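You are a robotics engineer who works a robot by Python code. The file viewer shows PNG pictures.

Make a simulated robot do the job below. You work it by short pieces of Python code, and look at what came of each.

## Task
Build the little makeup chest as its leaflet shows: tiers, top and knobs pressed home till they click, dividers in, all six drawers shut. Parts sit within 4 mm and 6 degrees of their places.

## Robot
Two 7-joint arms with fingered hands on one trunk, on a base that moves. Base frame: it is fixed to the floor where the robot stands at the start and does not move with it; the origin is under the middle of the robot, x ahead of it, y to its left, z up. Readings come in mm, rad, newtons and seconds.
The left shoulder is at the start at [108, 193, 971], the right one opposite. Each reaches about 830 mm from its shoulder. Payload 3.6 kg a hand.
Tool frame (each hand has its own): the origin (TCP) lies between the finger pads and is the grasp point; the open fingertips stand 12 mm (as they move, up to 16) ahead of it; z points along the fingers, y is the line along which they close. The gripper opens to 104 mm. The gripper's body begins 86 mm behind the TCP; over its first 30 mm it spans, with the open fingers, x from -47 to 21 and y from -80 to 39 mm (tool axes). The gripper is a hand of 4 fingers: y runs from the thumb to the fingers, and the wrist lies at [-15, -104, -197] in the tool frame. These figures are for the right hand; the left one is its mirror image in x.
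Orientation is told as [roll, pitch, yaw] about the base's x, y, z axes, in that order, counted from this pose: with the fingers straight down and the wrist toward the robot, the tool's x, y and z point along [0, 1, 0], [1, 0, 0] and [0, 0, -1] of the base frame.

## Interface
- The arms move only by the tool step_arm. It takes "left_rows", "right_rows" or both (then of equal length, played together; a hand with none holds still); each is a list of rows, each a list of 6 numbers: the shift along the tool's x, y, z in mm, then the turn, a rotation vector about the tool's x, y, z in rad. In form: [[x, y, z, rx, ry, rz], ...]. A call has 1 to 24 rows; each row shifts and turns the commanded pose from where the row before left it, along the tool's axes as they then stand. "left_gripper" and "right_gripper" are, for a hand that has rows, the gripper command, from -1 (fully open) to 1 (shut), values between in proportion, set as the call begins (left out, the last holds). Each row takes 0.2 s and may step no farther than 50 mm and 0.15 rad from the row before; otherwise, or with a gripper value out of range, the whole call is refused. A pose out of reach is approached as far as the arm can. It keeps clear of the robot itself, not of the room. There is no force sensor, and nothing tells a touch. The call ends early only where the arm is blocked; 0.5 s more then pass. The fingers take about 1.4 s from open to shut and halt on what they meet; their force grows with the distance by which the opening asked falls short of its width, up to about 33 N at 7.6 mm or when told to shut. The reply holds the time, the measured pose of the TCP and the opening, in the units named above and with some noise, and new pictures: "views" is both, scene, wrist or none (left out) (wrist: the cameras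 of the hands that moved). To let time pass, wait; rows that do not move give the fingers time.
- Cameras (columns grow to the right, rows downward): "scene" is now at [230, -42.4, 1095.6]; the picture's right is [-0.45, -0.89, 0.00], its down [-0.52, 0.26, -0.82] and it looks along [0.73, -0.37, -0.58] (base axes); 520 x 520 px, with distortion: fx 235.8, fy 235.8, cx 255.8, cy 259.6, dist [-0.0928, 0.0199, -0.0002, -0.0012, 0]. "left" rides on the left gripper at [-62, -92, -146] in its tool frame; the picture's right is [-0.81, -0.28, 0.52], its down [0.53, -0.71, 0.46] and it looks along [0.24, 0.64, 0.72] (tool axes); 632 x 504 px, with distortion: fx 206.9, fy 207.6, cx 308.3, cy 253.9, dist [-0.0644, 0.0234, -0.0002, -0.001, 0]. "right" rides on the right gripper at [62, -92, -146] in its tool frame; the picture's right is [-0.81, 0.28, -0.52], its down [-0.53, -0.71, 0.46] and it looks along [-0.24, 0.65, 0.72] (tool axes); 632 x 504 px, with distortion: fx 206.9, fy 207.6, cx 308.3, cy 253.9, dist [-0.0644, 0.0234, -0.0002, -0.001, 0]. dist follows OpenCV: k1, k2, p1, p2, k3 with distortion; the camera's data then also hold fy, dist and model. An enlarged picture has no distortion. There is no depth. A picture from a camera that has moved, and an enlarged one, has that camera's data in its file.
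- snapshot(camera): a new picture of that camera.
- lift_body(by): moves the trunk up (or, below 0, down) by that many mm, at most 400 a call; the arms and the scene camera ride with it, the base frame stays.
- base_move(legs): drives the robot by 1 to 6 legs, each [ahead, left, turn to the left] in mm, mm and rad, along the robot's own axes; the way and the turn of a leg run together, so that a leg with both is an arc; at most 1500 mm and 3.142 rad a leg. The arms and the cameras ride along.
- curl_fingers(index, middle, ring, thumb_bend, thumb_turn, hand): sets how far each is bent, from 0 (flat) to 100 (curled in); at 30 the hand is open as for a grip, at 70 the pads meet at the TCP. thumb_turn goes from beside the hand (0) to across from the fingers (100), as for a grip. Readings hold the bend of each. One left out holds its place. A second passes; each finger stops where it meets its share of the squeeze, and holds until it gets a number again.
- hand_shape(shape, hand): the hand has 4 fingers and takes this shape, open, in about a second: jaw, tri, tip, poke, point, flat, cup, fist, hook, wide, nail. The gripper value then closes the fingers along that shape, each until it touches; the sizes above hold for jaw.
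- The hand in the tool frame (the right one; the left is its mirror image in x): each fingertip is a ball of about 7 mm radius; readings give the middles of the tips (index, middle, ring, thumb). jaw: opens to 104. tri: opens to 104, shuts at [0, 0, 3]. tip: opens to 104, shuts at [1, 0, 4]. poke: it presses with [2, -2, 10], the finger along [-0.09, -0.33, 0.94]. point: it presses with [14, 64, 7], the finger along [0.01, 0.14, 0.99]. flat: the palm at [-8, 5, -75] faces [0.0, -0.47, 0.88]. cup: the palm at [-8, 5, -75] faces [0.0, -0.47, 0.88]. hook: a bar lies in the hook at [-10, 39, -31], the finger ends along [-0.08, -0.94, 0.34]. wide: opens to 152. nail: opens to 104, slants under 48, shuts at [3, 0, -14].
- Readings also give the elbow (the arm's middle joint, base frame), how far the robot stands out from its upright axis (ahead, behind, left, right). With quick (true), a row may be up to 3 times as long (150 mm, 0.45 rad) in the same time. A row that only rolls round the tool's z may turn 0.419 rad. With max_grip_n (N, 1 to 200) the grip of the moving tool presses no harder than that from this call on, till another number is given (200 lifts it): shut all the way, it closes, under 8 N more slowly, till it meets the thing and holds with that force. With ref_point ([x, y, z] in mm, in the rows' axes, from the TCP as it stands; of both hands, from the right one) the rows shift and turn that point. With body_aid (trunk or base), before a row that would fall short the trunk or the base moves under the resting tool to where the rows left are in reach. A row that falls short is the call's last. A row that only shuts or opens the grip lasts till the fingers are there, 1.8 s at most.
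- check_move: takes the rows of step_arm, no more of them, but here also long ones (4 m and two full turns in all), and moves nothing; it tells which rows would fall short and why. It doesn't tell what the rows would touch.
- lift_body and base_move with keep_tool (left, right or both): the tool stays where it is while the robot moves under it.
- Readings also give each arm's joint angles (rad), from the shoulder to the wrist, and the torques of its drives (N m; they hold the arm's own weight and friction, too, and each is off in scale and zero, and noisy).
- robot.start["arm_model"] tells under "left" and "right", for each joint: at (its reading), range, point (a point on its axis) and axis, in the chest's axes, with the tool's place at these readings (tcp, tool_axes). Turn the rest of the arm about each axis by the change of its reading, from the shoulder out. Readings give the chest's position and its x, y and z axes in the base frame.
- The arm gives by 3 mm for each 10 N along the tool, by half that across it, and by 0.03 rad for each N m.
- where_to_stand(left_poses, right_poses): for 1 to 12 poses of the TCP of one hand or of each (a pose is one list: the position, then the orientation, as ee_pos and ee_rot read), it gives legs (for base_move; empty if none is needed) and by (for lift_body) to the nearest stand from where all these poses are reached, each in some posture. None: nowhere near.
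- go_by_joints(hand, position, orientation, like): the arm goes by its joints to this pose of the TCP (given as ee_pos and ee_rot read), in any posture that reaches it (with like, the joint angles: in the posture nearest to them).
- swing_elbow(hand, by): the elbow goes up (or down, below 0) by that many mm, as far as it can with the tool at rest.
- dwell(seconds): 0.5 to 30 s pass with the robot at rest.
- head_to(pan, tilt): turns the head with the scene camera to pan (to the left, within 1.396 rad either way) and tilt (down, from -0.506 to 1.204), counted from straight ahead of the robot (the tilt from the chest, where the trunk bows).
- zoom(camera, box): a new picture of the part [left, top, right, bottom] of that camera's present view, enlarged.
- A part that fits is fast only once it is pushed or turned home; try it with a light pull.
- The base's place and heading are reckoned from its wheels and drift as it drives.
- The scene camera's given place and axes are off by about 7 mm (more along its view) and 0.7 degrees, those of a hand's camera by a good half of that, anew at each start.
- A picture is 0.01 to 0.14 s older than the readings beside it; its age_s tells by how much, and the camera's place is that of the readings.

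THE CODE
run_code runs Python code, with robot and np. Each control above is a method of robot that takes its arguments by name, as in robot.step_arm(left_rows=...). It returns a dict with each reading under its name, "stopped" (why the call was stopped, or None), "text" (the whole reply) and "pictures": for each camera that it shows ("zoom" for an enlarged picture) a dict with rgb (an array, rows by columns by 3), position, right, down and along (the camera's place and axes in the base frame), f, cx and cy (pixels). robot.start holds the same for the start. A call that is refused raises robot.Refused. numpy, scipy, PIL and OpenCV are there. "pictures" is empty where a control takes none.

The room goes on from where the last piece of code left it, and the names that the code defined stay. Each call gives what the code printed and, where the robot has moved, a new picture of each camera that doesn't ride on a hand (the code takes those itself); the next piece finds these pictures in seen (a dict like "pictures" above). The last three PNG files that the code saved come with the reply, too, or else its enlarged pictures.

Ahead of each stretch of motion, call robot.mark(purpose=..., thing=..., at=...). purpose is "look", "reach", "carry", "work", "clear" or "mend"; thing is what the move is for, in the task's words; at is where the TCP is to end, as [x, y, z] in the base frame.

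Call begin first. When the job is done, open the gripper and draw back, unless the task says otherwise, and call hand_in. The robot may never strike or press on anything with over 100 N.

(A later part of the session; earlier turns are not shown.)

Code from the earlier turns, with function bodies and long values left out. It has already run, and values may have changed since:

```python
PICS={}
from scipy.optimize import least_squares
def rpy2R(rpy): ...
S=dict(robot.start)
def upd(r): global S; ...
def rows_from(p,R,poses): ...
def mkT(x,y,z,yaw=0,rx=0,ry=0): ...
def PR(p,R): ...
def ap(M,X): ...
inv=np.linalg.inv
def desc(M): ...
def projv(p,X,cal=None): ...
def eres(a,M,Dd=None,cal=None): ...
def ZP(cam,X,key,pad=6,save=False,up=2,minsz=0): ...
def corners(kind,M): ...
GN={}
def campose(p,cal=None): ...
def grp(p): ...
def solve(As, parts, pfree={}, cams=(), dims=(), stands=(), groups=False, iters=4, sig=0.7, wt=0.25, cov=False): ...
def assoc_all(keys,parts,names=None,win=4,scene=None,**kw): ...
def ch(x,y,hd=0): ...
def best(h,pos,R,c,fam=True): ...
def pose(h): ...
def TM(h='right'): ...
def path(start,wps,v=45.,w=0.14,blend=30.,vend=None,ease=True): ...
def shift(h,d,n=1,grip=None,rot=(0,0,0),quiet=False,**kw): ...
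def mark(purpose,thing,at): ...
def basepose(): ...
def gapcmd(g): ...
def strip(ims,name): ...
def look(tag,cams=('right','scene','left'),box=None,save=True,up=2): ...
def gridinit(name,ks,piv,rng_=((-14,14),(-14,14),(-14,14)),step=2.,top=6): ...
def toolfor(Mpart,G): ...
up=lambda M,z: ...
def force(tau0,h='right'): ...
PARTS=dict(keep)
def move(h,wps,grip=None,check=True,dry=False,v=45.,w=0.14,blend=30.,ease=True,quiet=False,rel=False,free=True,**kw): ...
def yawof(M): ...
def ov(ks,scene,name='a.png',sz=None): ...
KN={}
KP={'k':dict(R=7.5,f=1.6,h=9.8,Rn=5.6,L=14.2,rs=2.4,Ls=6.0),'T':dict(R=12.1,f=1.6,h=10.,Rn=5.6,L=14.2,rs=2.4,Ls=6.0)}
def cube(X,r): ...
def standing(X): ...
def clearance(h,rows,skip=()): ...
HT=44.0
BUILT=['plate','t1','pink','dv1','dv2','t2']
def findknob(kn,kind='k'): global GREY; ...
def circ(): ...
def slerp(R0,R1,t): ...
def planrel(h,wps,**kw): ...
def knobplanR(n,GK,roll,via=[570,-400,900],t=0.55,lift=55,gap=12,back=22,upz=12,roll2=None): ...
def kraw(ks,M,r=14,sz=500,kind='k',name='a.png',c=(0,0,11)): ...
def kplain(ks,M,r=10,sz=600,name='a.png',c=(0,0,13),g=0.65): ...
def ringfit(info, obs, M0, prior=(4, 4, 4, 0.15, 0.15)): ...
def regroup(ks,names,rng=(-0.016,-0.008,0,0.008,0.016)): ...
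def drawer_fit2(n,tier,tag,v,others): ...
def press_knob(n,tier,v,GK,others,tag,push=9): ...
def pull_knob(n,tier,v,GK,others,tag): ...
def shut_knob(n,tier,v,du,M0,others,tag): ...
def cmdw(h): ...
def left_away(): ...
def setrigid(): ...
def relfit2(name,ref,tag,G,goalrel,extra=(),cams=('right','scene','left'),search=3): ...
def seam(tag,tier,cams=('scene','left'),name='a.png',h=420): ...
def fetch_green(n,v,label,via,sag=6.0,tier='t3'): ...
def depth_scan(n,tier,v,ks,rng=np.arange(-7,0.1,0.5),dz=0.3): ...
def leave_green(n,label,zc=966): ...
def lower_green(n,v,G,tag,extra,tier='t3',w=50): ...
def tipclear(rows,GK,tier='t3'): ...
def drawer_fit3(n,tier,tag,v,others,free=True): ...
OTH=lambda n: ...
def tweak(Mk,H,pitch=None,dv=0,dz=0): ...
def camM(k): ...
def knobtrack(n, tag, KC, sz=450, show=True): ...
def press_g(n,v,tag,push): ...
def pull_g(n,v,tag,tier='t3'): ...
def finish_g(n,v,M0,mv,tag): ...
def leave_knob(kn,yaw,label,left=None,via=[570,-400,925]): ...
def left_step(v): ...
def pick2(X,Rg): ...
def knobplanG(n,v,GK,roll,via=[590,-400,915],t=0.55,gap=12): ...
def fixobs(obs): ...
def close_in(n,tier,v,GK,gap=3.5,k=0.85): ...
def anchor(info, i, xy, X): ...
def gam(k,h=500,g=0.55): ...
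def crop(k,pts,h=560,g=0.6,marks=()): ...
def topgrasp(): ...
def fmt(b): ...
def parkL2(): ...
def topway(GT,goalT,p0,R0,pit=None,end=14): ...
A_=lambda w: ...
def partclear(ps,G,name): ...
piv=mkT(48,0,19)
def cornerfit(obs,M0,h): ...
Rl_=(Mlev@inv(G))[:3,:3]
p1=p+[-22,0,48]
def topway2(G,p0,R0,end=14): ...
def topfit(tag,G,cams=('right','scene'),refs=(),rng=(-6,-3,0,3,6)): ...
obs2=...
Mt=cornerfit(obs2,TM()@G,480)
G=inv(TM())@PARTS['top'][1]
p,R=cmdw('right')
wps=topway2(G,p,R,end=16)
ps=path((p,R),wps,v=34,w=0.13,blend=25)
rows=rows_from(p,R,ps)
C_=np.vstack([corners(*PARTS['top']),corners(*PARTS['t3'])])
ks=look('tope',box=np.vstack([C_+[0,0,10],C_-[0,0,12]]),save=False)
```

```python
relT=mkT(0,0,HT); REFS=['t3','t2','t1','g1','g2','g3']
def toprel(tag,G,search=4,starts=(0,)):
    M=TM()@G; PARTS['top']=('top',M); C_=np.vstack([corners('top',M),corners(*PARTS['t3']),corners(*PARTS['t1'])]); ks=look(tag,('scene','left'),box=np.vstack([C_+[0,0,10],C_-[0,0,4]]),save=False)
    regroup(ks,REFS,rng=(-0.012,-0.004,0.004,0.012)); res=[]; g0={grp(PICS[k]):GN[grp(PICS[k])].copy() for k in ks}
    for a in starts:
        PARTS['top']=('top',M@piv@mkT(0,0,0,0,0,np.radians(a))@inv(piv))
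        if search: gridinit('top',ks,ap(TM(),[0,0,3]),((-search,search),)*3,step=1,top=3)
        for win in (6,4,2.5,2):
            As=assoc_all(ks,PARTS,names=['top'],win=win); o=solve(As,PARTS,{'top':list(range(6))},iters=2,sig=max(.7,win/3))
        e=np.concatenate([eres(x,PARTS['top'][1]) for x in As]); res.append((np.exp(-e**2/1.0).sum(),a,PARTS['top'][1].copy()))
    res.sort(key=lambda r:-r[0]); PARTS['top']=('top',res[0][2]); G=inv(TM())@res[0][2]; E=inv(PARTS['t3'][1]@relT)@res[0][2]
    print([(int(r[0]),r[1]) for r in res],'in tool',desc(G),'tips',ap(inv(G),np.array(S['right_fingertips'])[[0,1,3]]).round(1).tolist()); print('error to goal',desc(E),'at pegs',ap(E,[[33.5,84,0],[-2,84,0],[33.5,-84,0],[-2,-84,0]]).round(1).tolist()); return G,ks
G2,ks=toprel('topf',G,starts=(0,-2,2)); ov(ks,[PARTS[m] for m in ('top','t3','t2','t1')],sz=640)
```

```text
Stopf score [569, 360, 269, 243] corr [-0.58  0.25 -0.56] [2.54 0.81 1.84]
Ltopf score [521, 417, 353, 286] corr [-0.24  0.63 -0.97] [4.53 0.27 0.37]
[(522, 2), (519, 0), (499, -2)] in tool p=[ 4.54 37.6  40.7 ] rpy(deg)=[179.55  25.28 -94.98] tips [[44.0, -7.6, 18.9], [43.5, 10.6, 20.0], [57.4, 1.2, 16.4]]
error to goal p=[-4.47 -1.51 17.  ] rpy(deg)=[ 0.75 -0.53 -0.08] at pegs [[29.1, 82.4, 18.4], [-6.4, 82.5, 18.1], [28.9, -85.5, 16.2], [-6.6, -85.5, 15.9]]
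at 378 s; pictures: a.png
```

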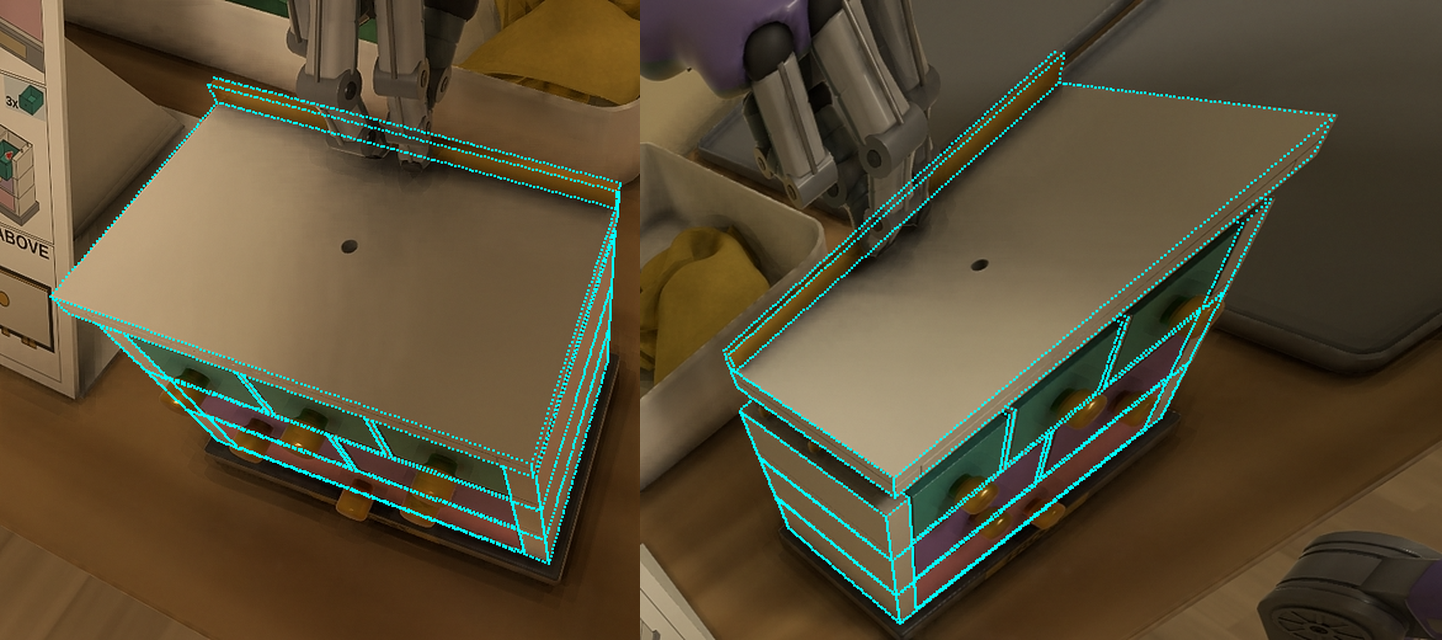

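```python
G=G2; goalT=PARTS['t3'][1]@relT
move('right',[toolfor(up(goalT,13),G),toolfor(up(goalT,9.5),G)],v=4,w=0.03,rel=True,blend=1)
G,ks=toprel('topg',G,search=2,starts=(0,-1.5,1.5)); ov(ks,[PARTS[m] for m in ('top','t3','t2','t1')],sz=640)
```

```text
right t 379.1 p [ 670.51 -137.19  961.4 ] rpy [  1.83 -24.92 170.46] gap 0.0 lag [ 0.35  0.39 -0.  ] q [ 2.   0.  -1.2  1.1  2.4 -1.9 -1.5] elb [ 701. -380. 1043.] 
Stopg score [586, 367, 258, 230] corr [-0.43  0.68 -0.56] [3.22 0.75 2.26]
Ltopg score [547, 431, 346, 286] corr [-0.12  0.62 -1.09] [ 5.29 -0.22  1.19]
[(548, -1.5), (548, 1.5), (548, 0)] in tool p=[ 3.69 38.9  39.84] rpy(deg)=[-178.88   23.74  -91.64] tips [[44.6, -6.1, 18.8], [44.3, 12.2, 20.6], [56.5, 2.8, 16.3]]
error to goal p=[1.25 2.08 9.84] rpy(deg)=[ 0.15  1.23 -3.16] at pegs [[39.3, 84.1, 9.3], [3.9, 86.1, 10.1], [30.1, -83.6, 8.9], [-5.4, -81.7, 9.7]]
at 379 s; pictures: scene, a.png
```

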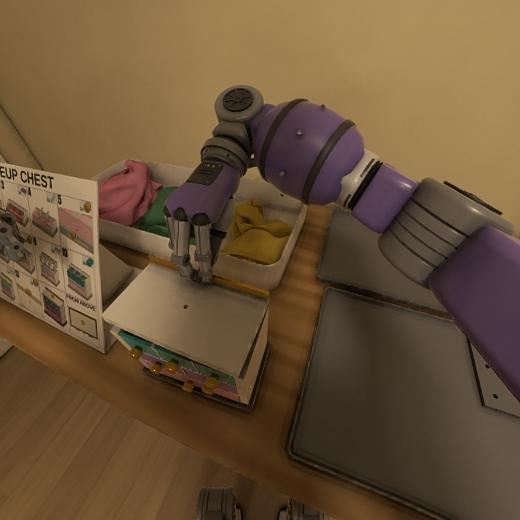

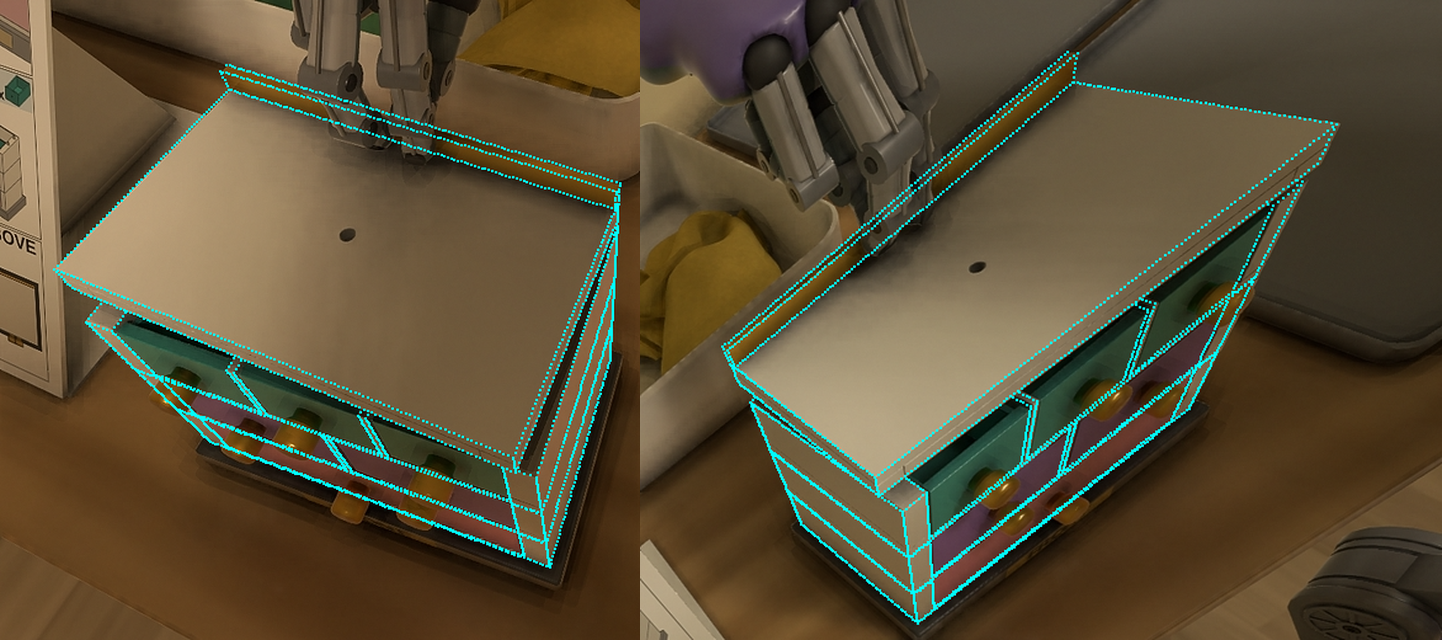

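```python
print(S['right_fingertips'])
upd(robot.dwell(seconds=0.5)); print(S['right_fingertips'])
G,ks=toprel('toph',G,search=2,starts=(0,-1.5)); ov(ks,[PARTS[m] for m in ('top','t3')],sz=420)
```

```text
[[9.2, 5.4, 4.8], [-9.0, 7.1, 2.9], [-24.4, -3.4, -65.6], [-0.1, -6.1, 2.1]]
[[9.2, 5.4, 4.8], [-9.0, 7.1, 2.9], [-24.4, -3.4, -65.6], [-0.1, -6.1, 2.1]]
Stoph score [578, 372, 264, 241] corr [-0.36  0.54 -0.78] [3.16 0.78 2.54]
Ltoph score [550, 428, 354, 291] corr [-0.04  0.57 -1.15] [ 5.03 -0.39  1.04]
[(530, -1.5), (530, 0)] in tool p=[ 3.3  38.89 39.6 ] rpy(deg)=[-178.77   23.63  -91.57] tips [[44.5, -6.4, 18.7], [44.1, 11.9, 20.5], [56.3, 2.5, 16.2]]
error to goal p=[ 1.39  2.46 10.24] rpy(deg)=[ 0.23  1.33 -3.22] at pegs [[39.6, 84.4, 9.8], [4.1, 86.4, 10.6], [30.1, -83.3, 9.1], [-5.3, -81.3, 9.9]]
at 380 s; pictures: scene, a.png
```

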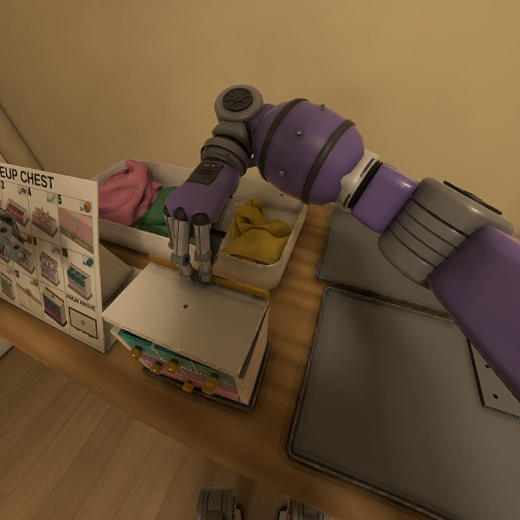

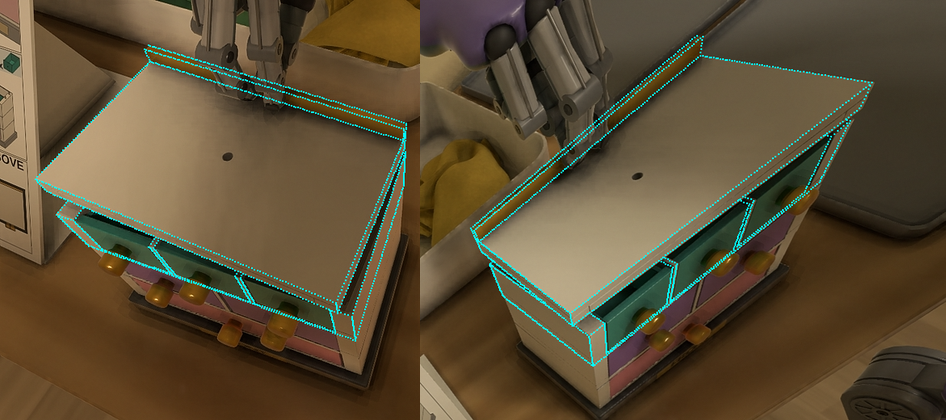

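```python
move('right',[toolfor(up(goalT,8.8),G)],v=1.5,w=0.014,rel=True)
print(S['right_fingertips'])
G,ks=toprel('topi',G,search=2,starts=(0,-1.5)); ov(ks,[PARTS[m] for m in ('top','t3')],sz=420)
```

```text
right t 381.0 p [ 666.6  -137.93  959.8 ] rpy [  2.12 -23.84 173.67] gap 0.0 lag [-1.18 -0.73 -0.95] q [ 2.  -0.  -1.2  1.   2.3 -2.  -1.5] elb [ 699. -369. 1046.] 
[[9.2, 5.4, 4.8], [-9.0, 7.1, 2.9], [-24.4, -3.4, -65.6], [-1.1, -5.6, 2.4]]
Stopi score [559, 347, 255, 220] corr [-0.69  0.45 -0.46] [2.74 1.43 1.86]
Ltopi score [512, 406, 316, 290] corr [ 0.04  0.86 -0.75] [5.31 0.01 0.39]
[(341, 0), (340, -1.5)] in tool p=[ 2.8  39.41 38.94] rpy(deg)=[-178.41   22.63  -91.19] tips [[44.4, -6.6, 18.7], [43.9, 11.7, 20.4], [55.7, 3.4, 16.3]]
error to goal p=[-2.21 -1.16  8.28] rpy(deg)=[ 0.13  1.25 -0.28] at pegs [[31.7, 82.7, 7.7], [-3.8, 82.9, 8.5], [30.9, -85.3, 7.4], [-4.6, -85.1, 8.1]]
at 381 s; pictures: scene, a.png
```

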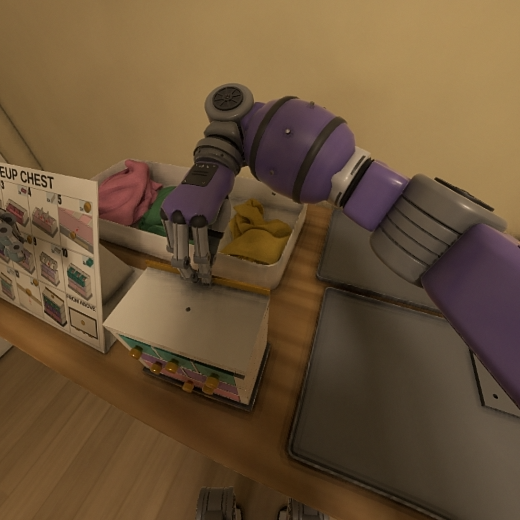

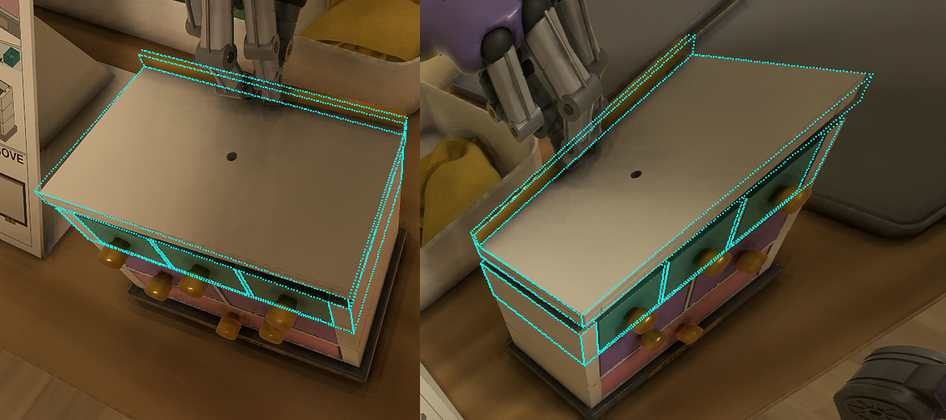

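```python
def topmulti(ks,M,starts):
    res=[]
    for a,yw,d in starts:
        PARTS['top']=('top',M@mkT(*d)@piv@mkT(0,0,0,np.radians(yw),0,np.radians(a))@inv(piv))
        for win in (8,5,3,2):
            As=assoc_all(ks,PARTS,names=['top'],win=win); o=solve(As,PARTS,{'top':list(range(6))},iters=2,sig=max(.7,win/3))
        e=np.concatenate([eres(x,PARTS['top'][1]) for x in As]); res.append((np.exp(-e**2/1.0).sum(),(a,yw),PARTS['top'][1].copy()))
    res.sort(key=lambda r:-r[0]); PARTS['top']=('top',res[0][2]); G=inv(TM())@res[0][2]; E=inv(PARTS['t3'][1]@relT)@res[0][2]
    print([(int(r[0]),r[1]) for r in res[:6]],'in tool',desc(G),'tips',ap(inv(G),np.array(S['right_fingertips'])[[0,1,3]]).round(1).tolist()); print('error to goal',desc(E),'at pegs',ap(E,[[33.5,84,0],[-2,84,0],[33.5,-84,0],[-2,-84,0]]).round(1).tolist()); return G
ST=[(a,yw,(0,0,0)) for a in (-3,-1.5,0,1.5) for yw in (-3,-1.5,0,1.5,3)]
G=topmulti(ks,PARTS['top'][1],ST); ov(ks,[PARTS[m] for m in ('top','t3')],sz=640); print(S['right_joint angles'])
```

```text
[(509, (1.5, 1.5)), (508, (0, 1.5)), (500, (1.5, 3)), (420, (-3, 1.5)), (359, (0, 3)), (349, (-1.5, 3))] in tool p=[ 2.8  36.94 38.52] rpy(deg)=[-179.31   24.11  -92.65] tips [[42.3, -7.6, 18.1], [42.3, 10.6, 20.0], [53.7, 2.1, 15.5]]
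error to goal p=[ 0.21 -1.23  7.66] rpy(deg)=[-0.18 -0.2   1.09] at pegs [[32.1, 83.4, 7.5], [-3.4, 82.7, 7.4], [35.3, -84.6, 8.0], [-0.2, -85.3, 7.9]]
[1.99, -0.014, -1.218, 1.023, 2.346, -1.951, -1.496]
at 381 s; pictures: a.png
```

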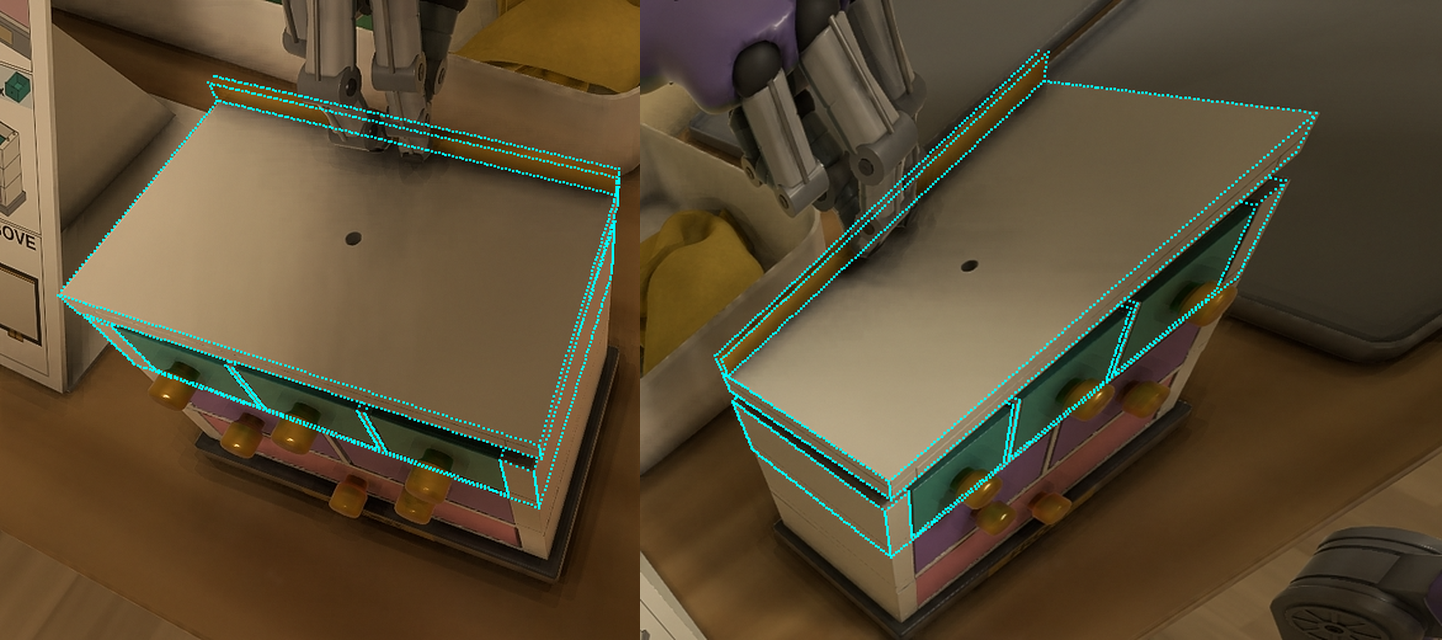

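```python
tau0=np.array(S['right_joint torques'])
move('right',[toolfor(up(goalT,7.4),G),toolfor(up(goalT,1.0),G)],v=1.6,w=0.01,rel=True,blend=0.3,free=False)
print(S['right_fingertips'],force(tau0))
def toplook(tag,G,starts=ST):
    M=TM()@G; PARTS['top']=('top',M); C_=np.vstack([corners('top',M),corners(*PARTS['t3']),corners(*PARTS['t1'])]); ks=look(tag,('scene','left'),box=np.vstack([C_+[0,0,10],C_-[0,0,4]]),save=False)
    regroup(ks,['t2','t1','g1','g2','g3','t3'],rng=(-0.012,-0.004,0.004,0.012)); return topmulti(ks,M,starts),ks
G,ks=toplook('topj',G); ov(ks,[PARTS[m] for m in ('top',)],sz=640)
```

```text
right t 382.9 p [ 667.42 -136.54  955.2 ] rpy [  1.83 -24.12 172.81] gap 0.0 lag [-0.28  0.42  1.27] q [ 2.  -0.  -1.2  1.   2.3 -1.9 -1.5] elb [ 700. -370. 1044.] 
[[9.2, 5.4, 4.8], [-9.0, 7.1, 2.9], [-24.4, -3.4, -65.6], [-1.1, -5.6, 2.4]] [-0.11  0.06 -2.66]
Stopj score [572, 369, 258, 235] corr [-0.55  0.52 -0.69] [3.08 0.94 2.21]
Ltopj score [545, 413, 296, 285] corr [ 0.1   0.75 -1.01] [ 5.35 -0.74  0.93]
[(494, (1.5, -1.5)), (493, (0, 0)), (493, (-3, 0)), (493, (-1.5, 0)), (493, (1.5, 0)), (492, (0, -1.5))] in tool p=[ 3.68 37.19 39.26] rpy(deg)=[-179.38   24.68  -92.62] tips [[43.0, -6.8, 18.2], [43.0, 11.5, 20.1], [54.4, 3.0, 15.5]]
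error to goal p=[0.24 0.27 2.74] rpy(deg)=[ 0.02 -0.5   0.1 ] at pegs [[33.6, 84.3, 3.1], [-1.9, 84.3, 2.8], [33.9, -83.7, 3.0], [-1.6, -83.7, 2.7]]
at 383 s; pictures: scene, a.png
```

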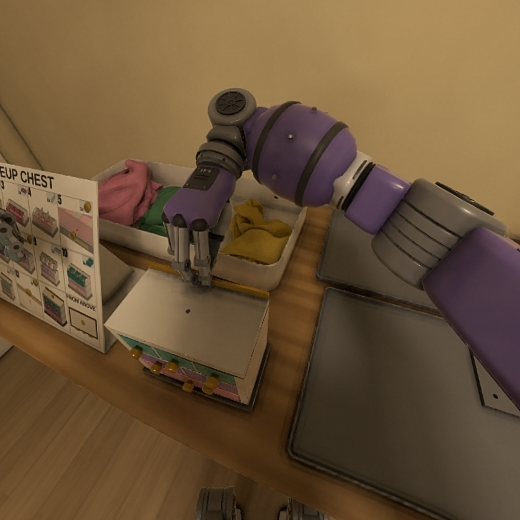

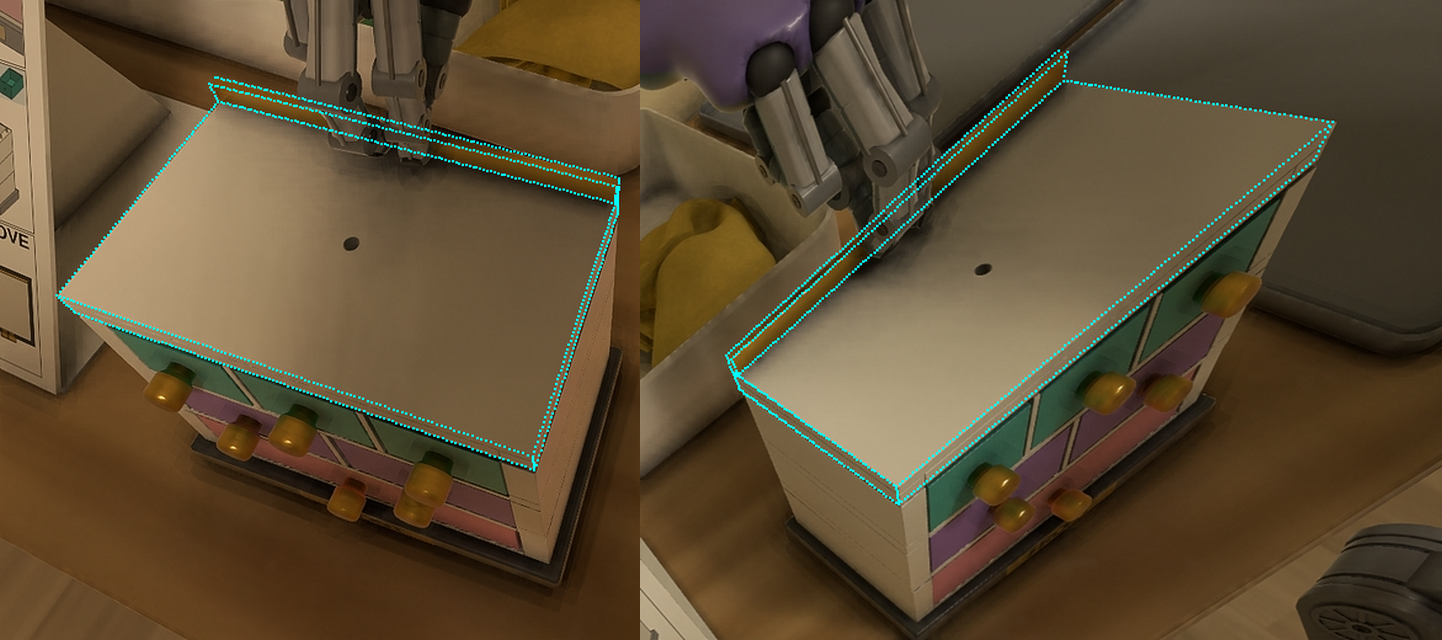

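```python
shift('right',[0,0,-2.5],n=2); print(force(tau0))
p,R=pose('right'); mark('clear','top',p+[0,0,30])
shift('right',[0,0,1.5],n=1,grip=gapcmd(18),quiet=True); print(S['right_finger_gap'],ap(inv(goalT)@TM(),np.array(S['right_fingertips'])))
PARTS['top']=('top',up(goalT,1.2))
pc=ap(goalT,[16,0,13.5+1.2+11]); Rc=rpy2R([0,0,yawof(goalT)+np.pi/2+0.35]); p,R=cmdw('right')
ps=path((p,R),A_([(p+[2,0,22],R),(pc+[8,0,26],slerp(R,Rc,0.7)),(pc+[0,0,8],Rc)]),v=14,w=0.13,blend=8); rows=rows_from(p,R,ps); print(len(rows))
print(robot.check_move(right_rows=[[float(x) for x in r] for r in rows])['text'][:100])
for q,Rq in ps: print(ap(inv(goalT)@PR(q,Rq),np.array(S['right_fingertips'])[[0,1,3]])[:,[0,2]].round().tolist())
```

```text
right t 383.4 p [ 667.23 -136.44  953.6 ] rpy [  1.83 -24.12 172.81] gap 0.0 lag [-0.48  0.53  2.17] q [ 2.  -0.  -1.2  1.   2.3 -1.9 -1.5] elb [ 700. -373. 1043.] 
[-0.75 -2.15 -6.58]
3.0 [[41.41 -6.38 21.64]
 [40.47 11.17 21.12]
 [81.74 27.45 78.99]
 [57.85  3.5  15.51]]
13
every row is in reach
right fingertips at the last pose, as now bent (base frame): [[607.0, -112.0, 
[[42.0, 27.0], [41.0, 27.0], [59.0, 21.0]]
[[42.0, 39.0], [42.0, 38.0], [59.0, 33.0]]
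[[38.0, 44.0], [39.0, 43.0], [56.0, 38.0]]
[[33.0, 45.0], [36.0, 44.0], [52.0, 40.0]]
[[28.0, 46.0], [34.0, 45.0], [48.0, 42.0]]
[[24.0, 47.0], [31.0, 46.0], [44.0, 43.0]]
[[20.0, 48.0], [29.0, 46.0], [39.0, 45.0]]
[[15.0, 48.0], [26.0, 47.0], [35.0, 46.0]]
[[12.0, 47.0], [24.0, 45.0], [31.0, 46.0]]
[[9.0, 43.0], [23.0, 42.0], [27.0, 43.0]]
[[7.0, 37.0], [22.0, 36.0], [24.0, 37.0]]
[[5.0, 32.0], [21.0, 32.0], [22.0, 33.0]]
[[4.0, 30.0], [20.0, 29.0], [20.0, 31.0]]
at 384 s; pictures: scene
```

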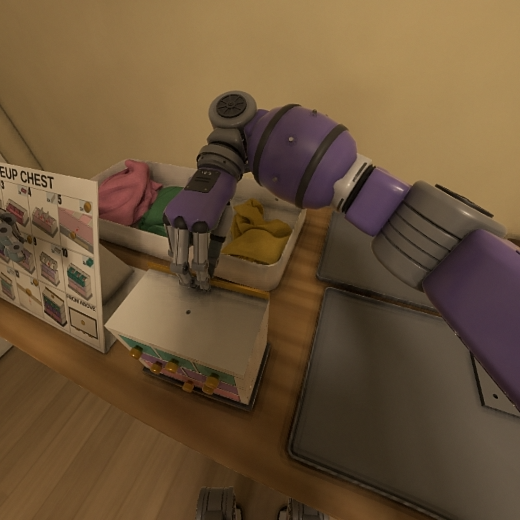

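```python
shift('right',[0,0,0],n=1,grip=gapcmd(18),quiet=True); print(S['right_finger_gap'],ap(inv(goalT)@TM(),np.array(S['right_fingertips'])).round(1).tolist())
assert S['right_finger_gap']>12
p,R=cmdw('right'); move('right',[(p+[1,0,20],R)],v=14,free=False,ease=False)
mark('work','top',pc)
p,R=cmdw('right'); pc=ap(goalT,[17,0,13.5+1.2+11])
move('right',A_([(pc+[10,0,24],slerp(R,Rc,0.7)),(pc+[0,0,6],Rc)]),v=14,w=0.13,blend=8,grip=1)
print(S['right_finger_gap'],ap(inv(goalT)@TM(),np.array(S['right_fingertips'])).round(1).tolist())
Gd=inv(TM())@up(goalT,1.5); _,ks=toplook('topk',Gd,starts=[(0,0,(0,0,0)),(0,0,(0,0,-1)),(0,0,(0,0,1))]); ov(ks,[PARTS['top']],sz=480)
```

```text
17.8 [[33.1, -5.1, 25.1], [33.1, 12.9, 24.4], [80.0, 28.1, 69.0], [63.9, 2.2, 11.5]]
right t 385.7 p [ 667.74 -135.75  972.9 ] rpy [  1.83 -24.35 172.81] gap 18.1 lag [-0.97  1.22 -0.03] q [ 2.  -0.  -1.2  1.   2.4 -1.9 -1.5] elb [ 698. -370. 1050.] 
right t 388.5 p [ 633.6 -137.5  963.7] rpy [ -0.23   0.06 105.89] gap 0.2 lag [-0.25 -0.58  0.03] q [ 2.3  0.4 -1.4  2.   1.8 -1.  -0. ] elb [ 713. -500. 1127.] 
0.2 [[6.6, -1.5, 26.9], [25.8, 2.0, 30.1], [41.1, 4.3, 96.8], [14.9, 2.0, 32.2]]
Stopk score [538, 351, 265, 230] corr [-0.37  0.53 -0.58] [3.1  0.41 2.4 ]
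Ltopk score [507, 430, 302, 288] corr [ 0.1   0.88 -0.81] [ 5.59 -0.48  0.85]
[(456, (0, 0)), (456, (0, 0)), (455, (0, 0))] in tool p=[16.02  6.26 29.41] rpy(deg)=[ 179.89    0.6  -160.09] tips [[7.4, -1.1, 24.5], [26.5, 2.4, 27.4], [15.7, 2.4, 29.8]]
error to goal p=[-0.37 -0.45  2.27] rpy(deg)=[-0.08 -0.84  0.12] at pegs [[33.0, 83.6, 2.6], [-2.5, 83.5, 2.1], [33.3, -84.4, 2.9], [-2.2, -84.5, 2.4]]
at 390 s; pictures: scene, a.png
```

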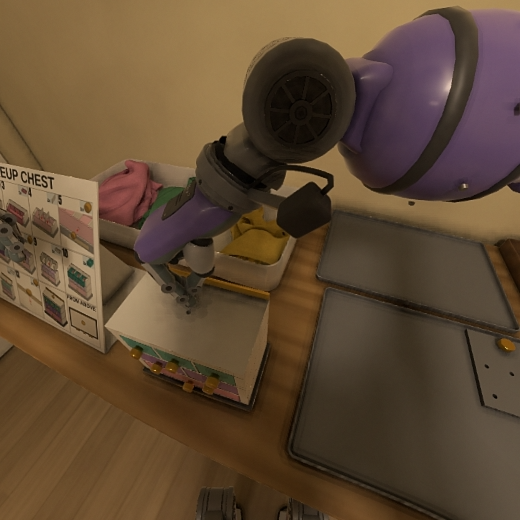

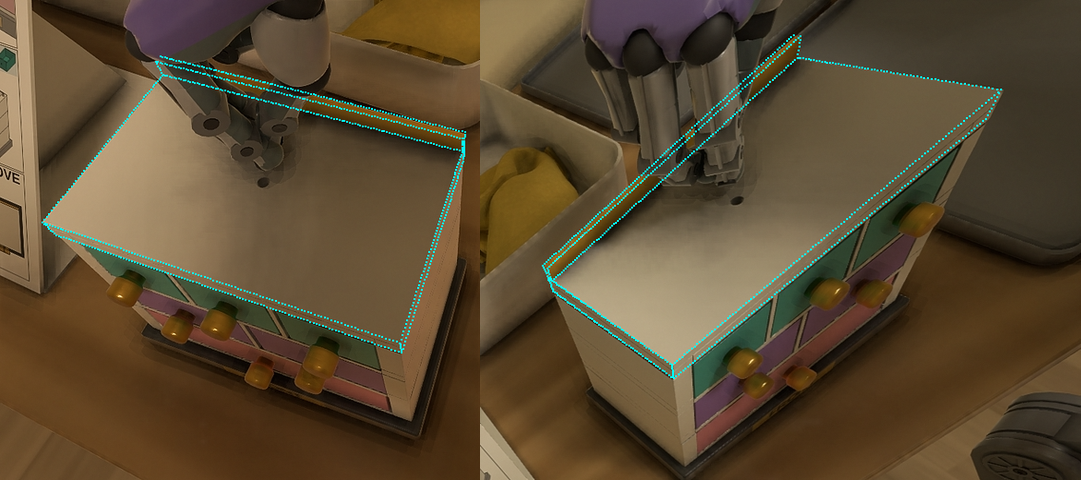

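```python
tau0=np.array(S['right_joint torques'])
shift('right',[0,0,-20],n=6); print(force(tau0),ap(inv(goalT)@TM(),np.array(S['right_fingertips'])).round(1).tolist())
Gd=inv(TM())@up(goalT,0.7); _,ks=toplook('topl',Gd,starts=[(0,0,(0,0,0)),(0,0,(0,0,-1)),(0,0,(0,0,1))]); PARTS['top']=('top',goalT); seam('s3','top')
```

```text
right t 394.0 p [ 632.07 -133.28  953.8 ] rpy [ -0.46  -0.46 105.95] gap 0.2 lag [-1.73  3.64 10.13] q [ 2.2  0.4 -1.5  2.   1.7 -1.  -0. ] elb [ 715. -498. 1118.] 
[  0.74  -4.38 -19.58] [[9.6, -3.6, 20.6], [27.8, -1.2, 26.0], [39.5, 7.4, 87.5], [11.1, 14.4, 26.0]]
Stopl score [538, 326, 270, 228] corr [-0.9   0.13 -0.59] [2.38 1.32 1.05]
Ltopl score [517, 416, 314, 275] corr [-0.29  0.95 -0.75] [3.83 0.04 1.16]
[(444, (0, 0)), (439, (0, 0)), (439, (0, 0))] in tool p=[15.11  1.97 20.79] rpy(deg)=[ 179.31    0.39 -160.04] tips [[9.7, -3.7, 19.5], [27.9, -1.5, 24.7], [11.3, 14.2, 25.0]]
error to goal p=[0.1  0.12 0.96] rpy(deg)=[-0.11 -0.66  0.12] at pegs [[33.4, 84.2, 1.2], [-2.1, 84.1, 0.8], [33.8, -83.8, 1.5], [-1.7, -83.9, 1.1]]
at 394 s; pictures: scene, a.png
```

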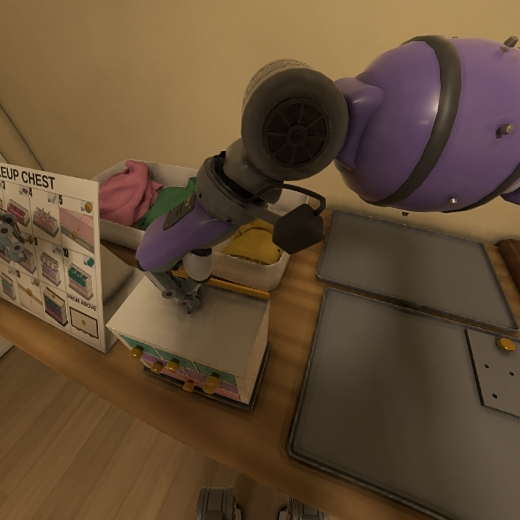

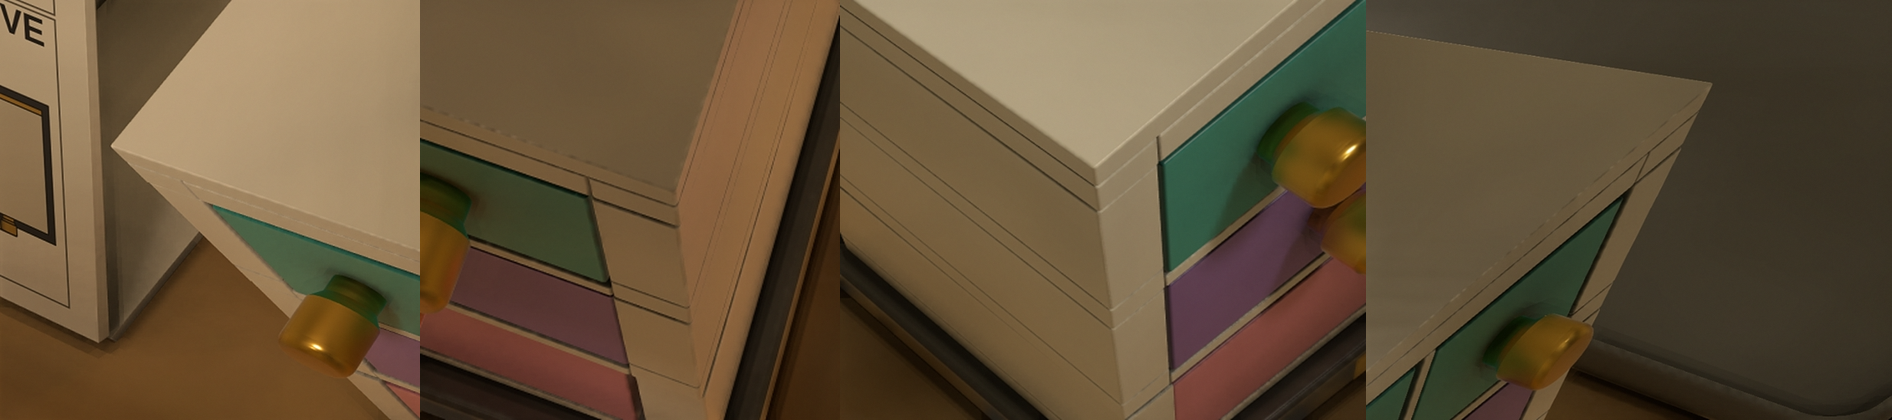

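```python
shift('right',[0,1.0,-6.5],n=3); print(force(tau0),ap(inv(goalT)@TM(),np.array(S['right_fingertips'])).round(1).tolist())
Gd=inv(TM())@up(goalT,0.7); _,ks=toplook('topm',Gd,starts=[(0,0,(0,0,0)),(0,0,(0,0,-1))]); PARTS['top']=('top',goalT); seam('s4','top')
```

```text
right t 395.1 p [ 631.08 -132.66  952.  ] rpy [ -0.46  -0.57 105.95] gap 0.2 lag [-2.69  3.32 14.84] q [ 2.2  0.4 -1.5  2.   1.7 -1.  -0. ] elb [ 714. -499. 1117.] 
[  4.18  -2.35 -31.4 ] [[8.1, -2.5, 20.3], [26.7, -0.7, 24.1], [38.5, 7.9, 85.7], [10.1, 14.0, 24.5]]
Stopm score [556, 349, 271, 240] corr [-0.77  0.23 -0.56] [2.59 1.1  1.21]
Ltopm score [590, 399, 305, 261] corr [-0.16  0.39 -0.3 ] [1.47 1.19 1.24]
[(467, (0, 0)), (466, (0, 0))] in tool p=[14.2   1.15 19.09] rpy(deg)=[ 179.41    0.24 -160.11] tips [[8.1, -2.7, 19.3], [26.7, -1.0, 23.1], [10.1, 13.8, 23.5]]
error to goal p=[0.18 0.23 0.86] rpy(deg)=[ 0.11 -0.48  0.19] at pegs [[33.4, 84.3, 1.3], [-2.1, 84.2, 1.0], [34.0, -83.7, 1.0], [-1.5, -83.8, 0.7]]
at 395 s; pictures: scene, a.png
```

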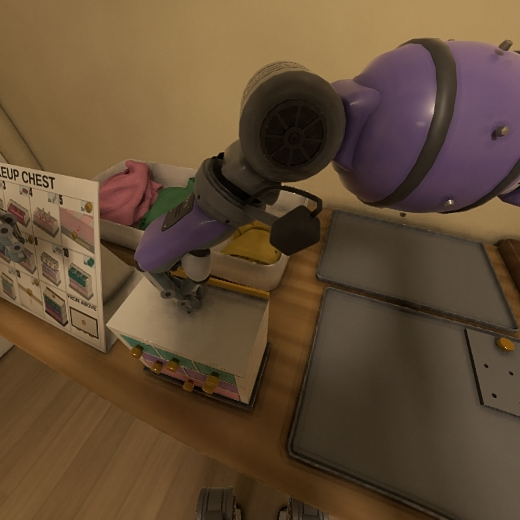

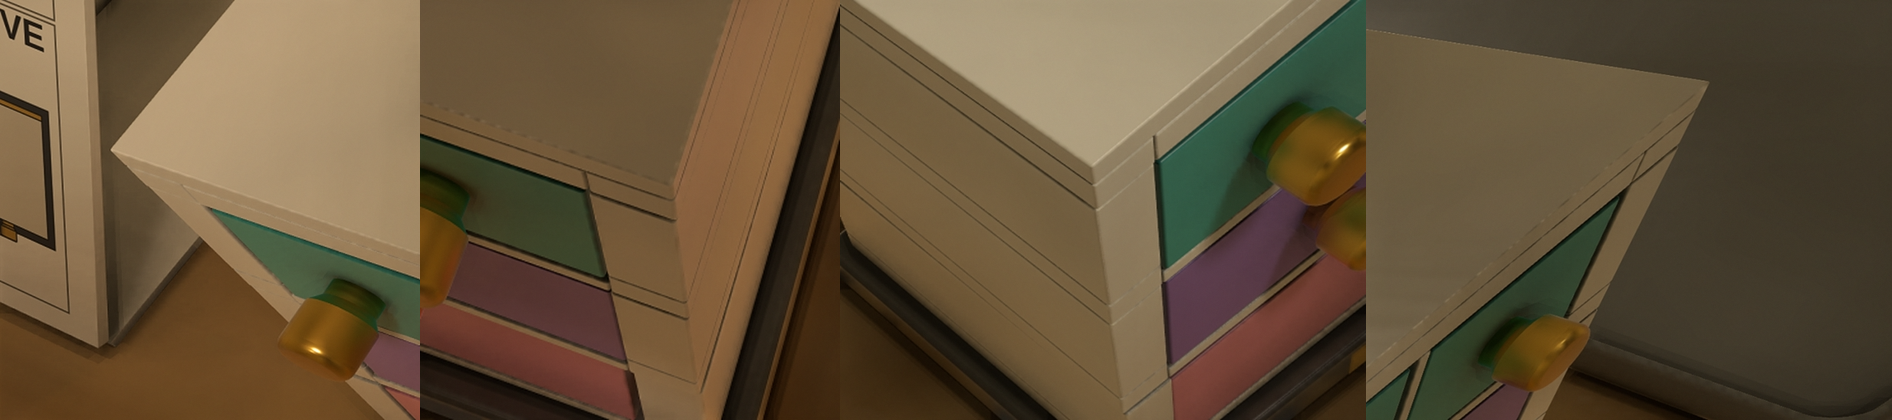

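```python
BUILT.append('top'); c0=ch(*basepose())
for yw in (0.5,0.8,1.1,1.4): print(yw,fmt(best('right',KN['kT'],rpy2R([0,0,yw]),c0)),fmt(best('right',ap(goalT,[0,0,30]),rpy2R([0,0,yw]),c0)))
p,R=cmdw('right'); g=KN['kT']+[0.4,-2.2,0]; Rg=rpy2R([0,0,1.1])
mark('clear','top',p+[0,0,50])
move('right',[(p+[0,0,44],R)],v=14,free=False,ease=False)
mark('reach','top knob',g); p,R=cmdw('right')
move('right',A_([(p+[10,-50,12],R),([700,-420,960],slerp(R,Rg,0.7)),(g+[-4,20,75],Rg),(g+[0,0,38],Rg)]),blend=22,grip=gapcmd(36))
print(S['right_fingertips'])
X=findknob('kT','T')
Gd=inv(TM())@up(goalT,0.7); _,ks=toplook('topn',Gd,starts=[(0,0,(0,0,0)),(0,0,(0,0,-1))]); ov(ks,[PARTS['top']],sz=480)
```

```text
0.5 0.47 0.26
0.8 0.60 0.23
1.1 0.73 0.24
1.4 0.65 0.29
right t 396.5 p [ 634.94 -135.53  982.2 ] rpy [ -0.17   0.11 105.83] gap 0.2 lag [1.16 0.46 1.04] q [ 2.3  0.4 -1.4  2.   1.8 -1.1 -0. ] elb [ 711. -500. 1136.] 
right t 400.6 p [ 748.   -662.78  846.  ] rpy [ 0.17  0.11 63.15] gap 15.2 lag [0.8  0.39 0.71] q [ 2.1  1.8 -1.7  1.8  2.1 -1.1 -1.1] elb [ 426. -779. 1089.] 
[[6.7, 2.2, -2.0], [-9.9, 0.4, -7.9], [-24.6, -6.5, -56.2], [0.1, 9.4, -6.4]]
knob fit [('RkkT', 225, 0, 2.43)] dx [3.58 3.36 0.  ] [0. 0.]
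knob fit [('SkkT', 213, 0, 1.12)] dx [1.59 2.98 0.  ] [0. 0.]
[array([ 3.58, -3.36,  0.  ]), array([ 1.59, -2.98,  0.  ])]
Stopn score [549, 346, 273, 234] corr [-0.78  0.34 -0.41] [2.66 1.1  1.09]
Ltopn score [534, 414, 331, 282] corr [-0.32  0.36 -0.17] [ 3.25 -1.79 -0.92]
[(605, (0, 0)), (604, (0, 0))] in tool p=[355.14 411.61 -85.89] rpy(deg)=[-179.76    0.93  157.03] tips [[159.7, -513.3, -84.3], [174.3, -521.4, -78.6], [168.6, -509.2, -80.1]]
error to goal p=[0.34 0.36 0.18] rpy(deg)=[ 0.2  -0.73  0.25] at pegs [[33.5, 84.5, 0.9], [-2.0, 84.4, 0.5], [34.2, -83.5, 0.3], [-1.3, -83.6, -0.1]]
at 406 s; pictures: scene, b.png, a.png
```

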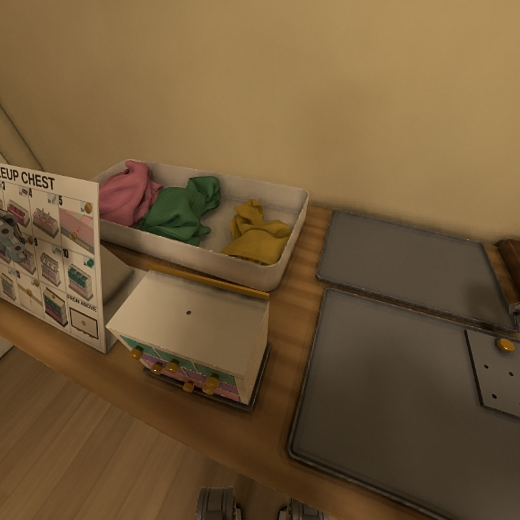

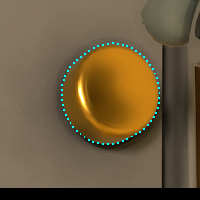

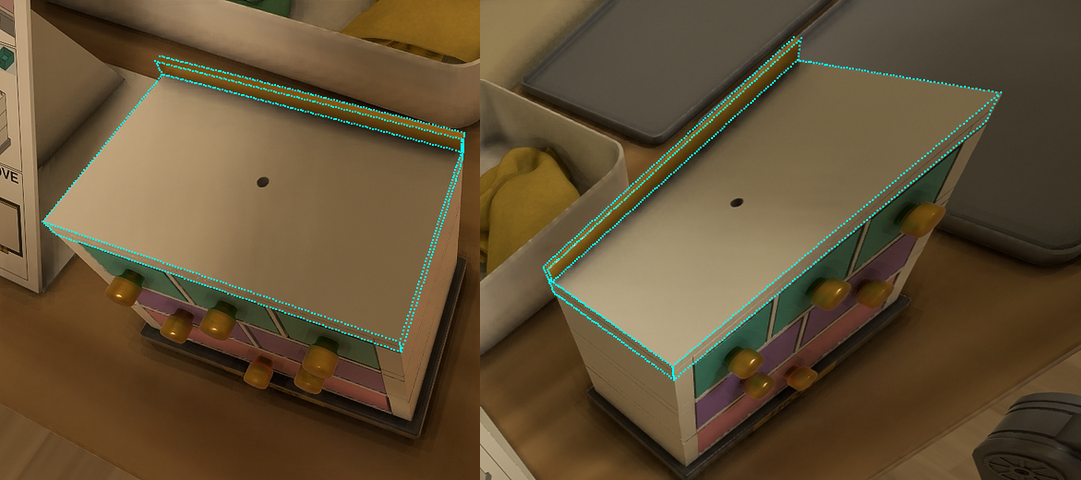

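```python
upd(robot.dwell(seconds=0.5)); print(S['right_fingertips'],S['right_bend'],S['right_finger_gap'])
ZP('right',cube(TM()[:3,3],45),'Rf1'); strip([gam('Rf1',600,0.7)],'a.png')
```

```text
[[6.7, 2.2, -2.0], [-9.9, 0.4, -7.9], [-24.6, -6.5, -56.2], [0.1, 9.4, -6.4]] [73.0, 75.0, 95.0, 79.0, 100.0] 15.2
at 409 s; pictures: scene, a.png
```

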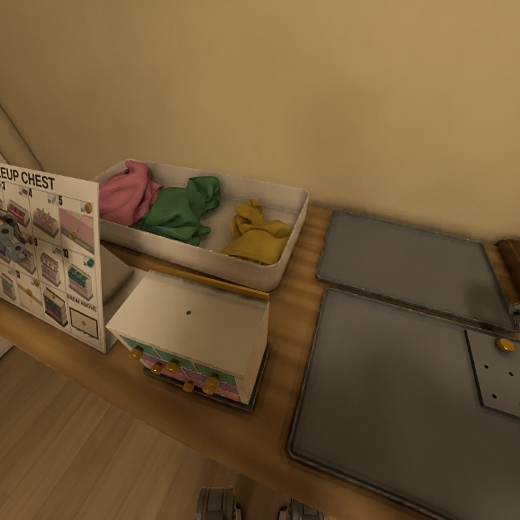

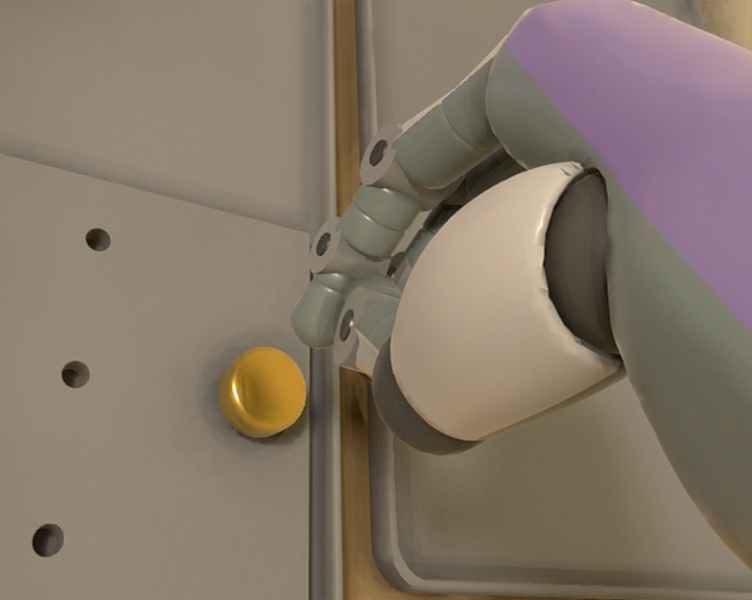

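```python
mark('mend','fingers',pose('right')[0])
shift('right',[0,0,0],n=1,grip=-0.5); print(S['right_fingertips'],S['right_bend'],S['right_finger_gap'])
```

```text
right t 411.0 p [ 747.91 -662.48  846.5 ] rpy [ 0.06  0.06 63.03] gap 78.8 lag [0.71 0.69 1.21] q [ 2.1  1.8 -1.7  1.8  2.1 -1.1 -1.1] elb [ 426. -779. 1089.] 
[[8.2, 45.9, 4.7], [-9.6, 45.9, 3.7], [-24.6, -6.5, -56.2], [-0.5, -46.3, 2.6]] [40.0, 40.0, 95.0, 40.0, 99.0] 78.8
at 411 s; pictures: scene
```

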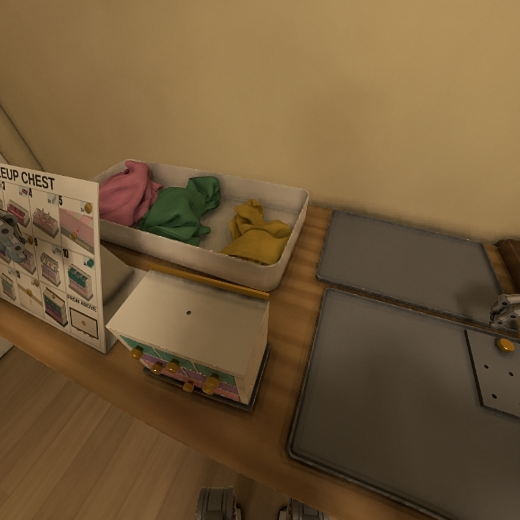

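```python
ks=look('kT2',('right','scene'),box=cube(KN['kT'],22),save=False); M=standing(KN['kT']+[2,-3,0]); print(KP['T'])
info=kplain(ks,M,r=20,sz=640,c=(0,0,5),g=0.7)
# the hole in the top, triangulated
ksH=look('hT',('scene','left'),box=cube(ap(goalT,[0,0,13.5]),14),save=False); GN.update({grp(PICS[k]):GN[grp(PICS[k[0]+'topn'])].copy() for k in ksH})
def darkspot(k,X,r=7):
    P_=PICS[k]; q=projv(P_,X)[0]; s=np.linalg.norm(projv(P_,X+campose(P_)[1][:,0]*r)[0]-q); g=P_['rgb'].astype(float).mean(2); Y,X_=np.mgrid[:g.shape[0],:g.shape[1]]; m=np.hypot(X_-q[0],Y-q[1])<s
    w=m&(g<0.72*np.median(g[m])); return np.array([X_[w].mean(),Y[w].mean()])
X0=ap(goalT,[0,0,13.5]); qs=[darkspot(k,X0) for k in ksH]
s=least_squares(lambda X:np.concatenate([projv(PICS[k],X)[0]-q for k,q in zip(ksH,qs)]),X0); print('hole in top frame',ap(inv(goalT),s.x),s.fun)
```

```text
{'R': 12.1, 'f': 1.5, 'h': 9.2, 'hc': 10.8, 'Rn': 4.8, 'L': 14.2, 'rs': 2.0, 'Ls': 4.8, 'c': 0.9, 'c2': 0.7}
RkT2 cam dir in knob frame [-0.43  0.24 -0.87] world [-0.43 -0.24  0.87]
SkT2 cam dir in knob frame [-0.41 -0.65 -0.64] world [-0.41  0.65  0.64]
hole in top frame [-0.14  0.2  13.36] [-0.2   1.94 -1.75 -1.49]
at 411 s; pictures: a.png
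```

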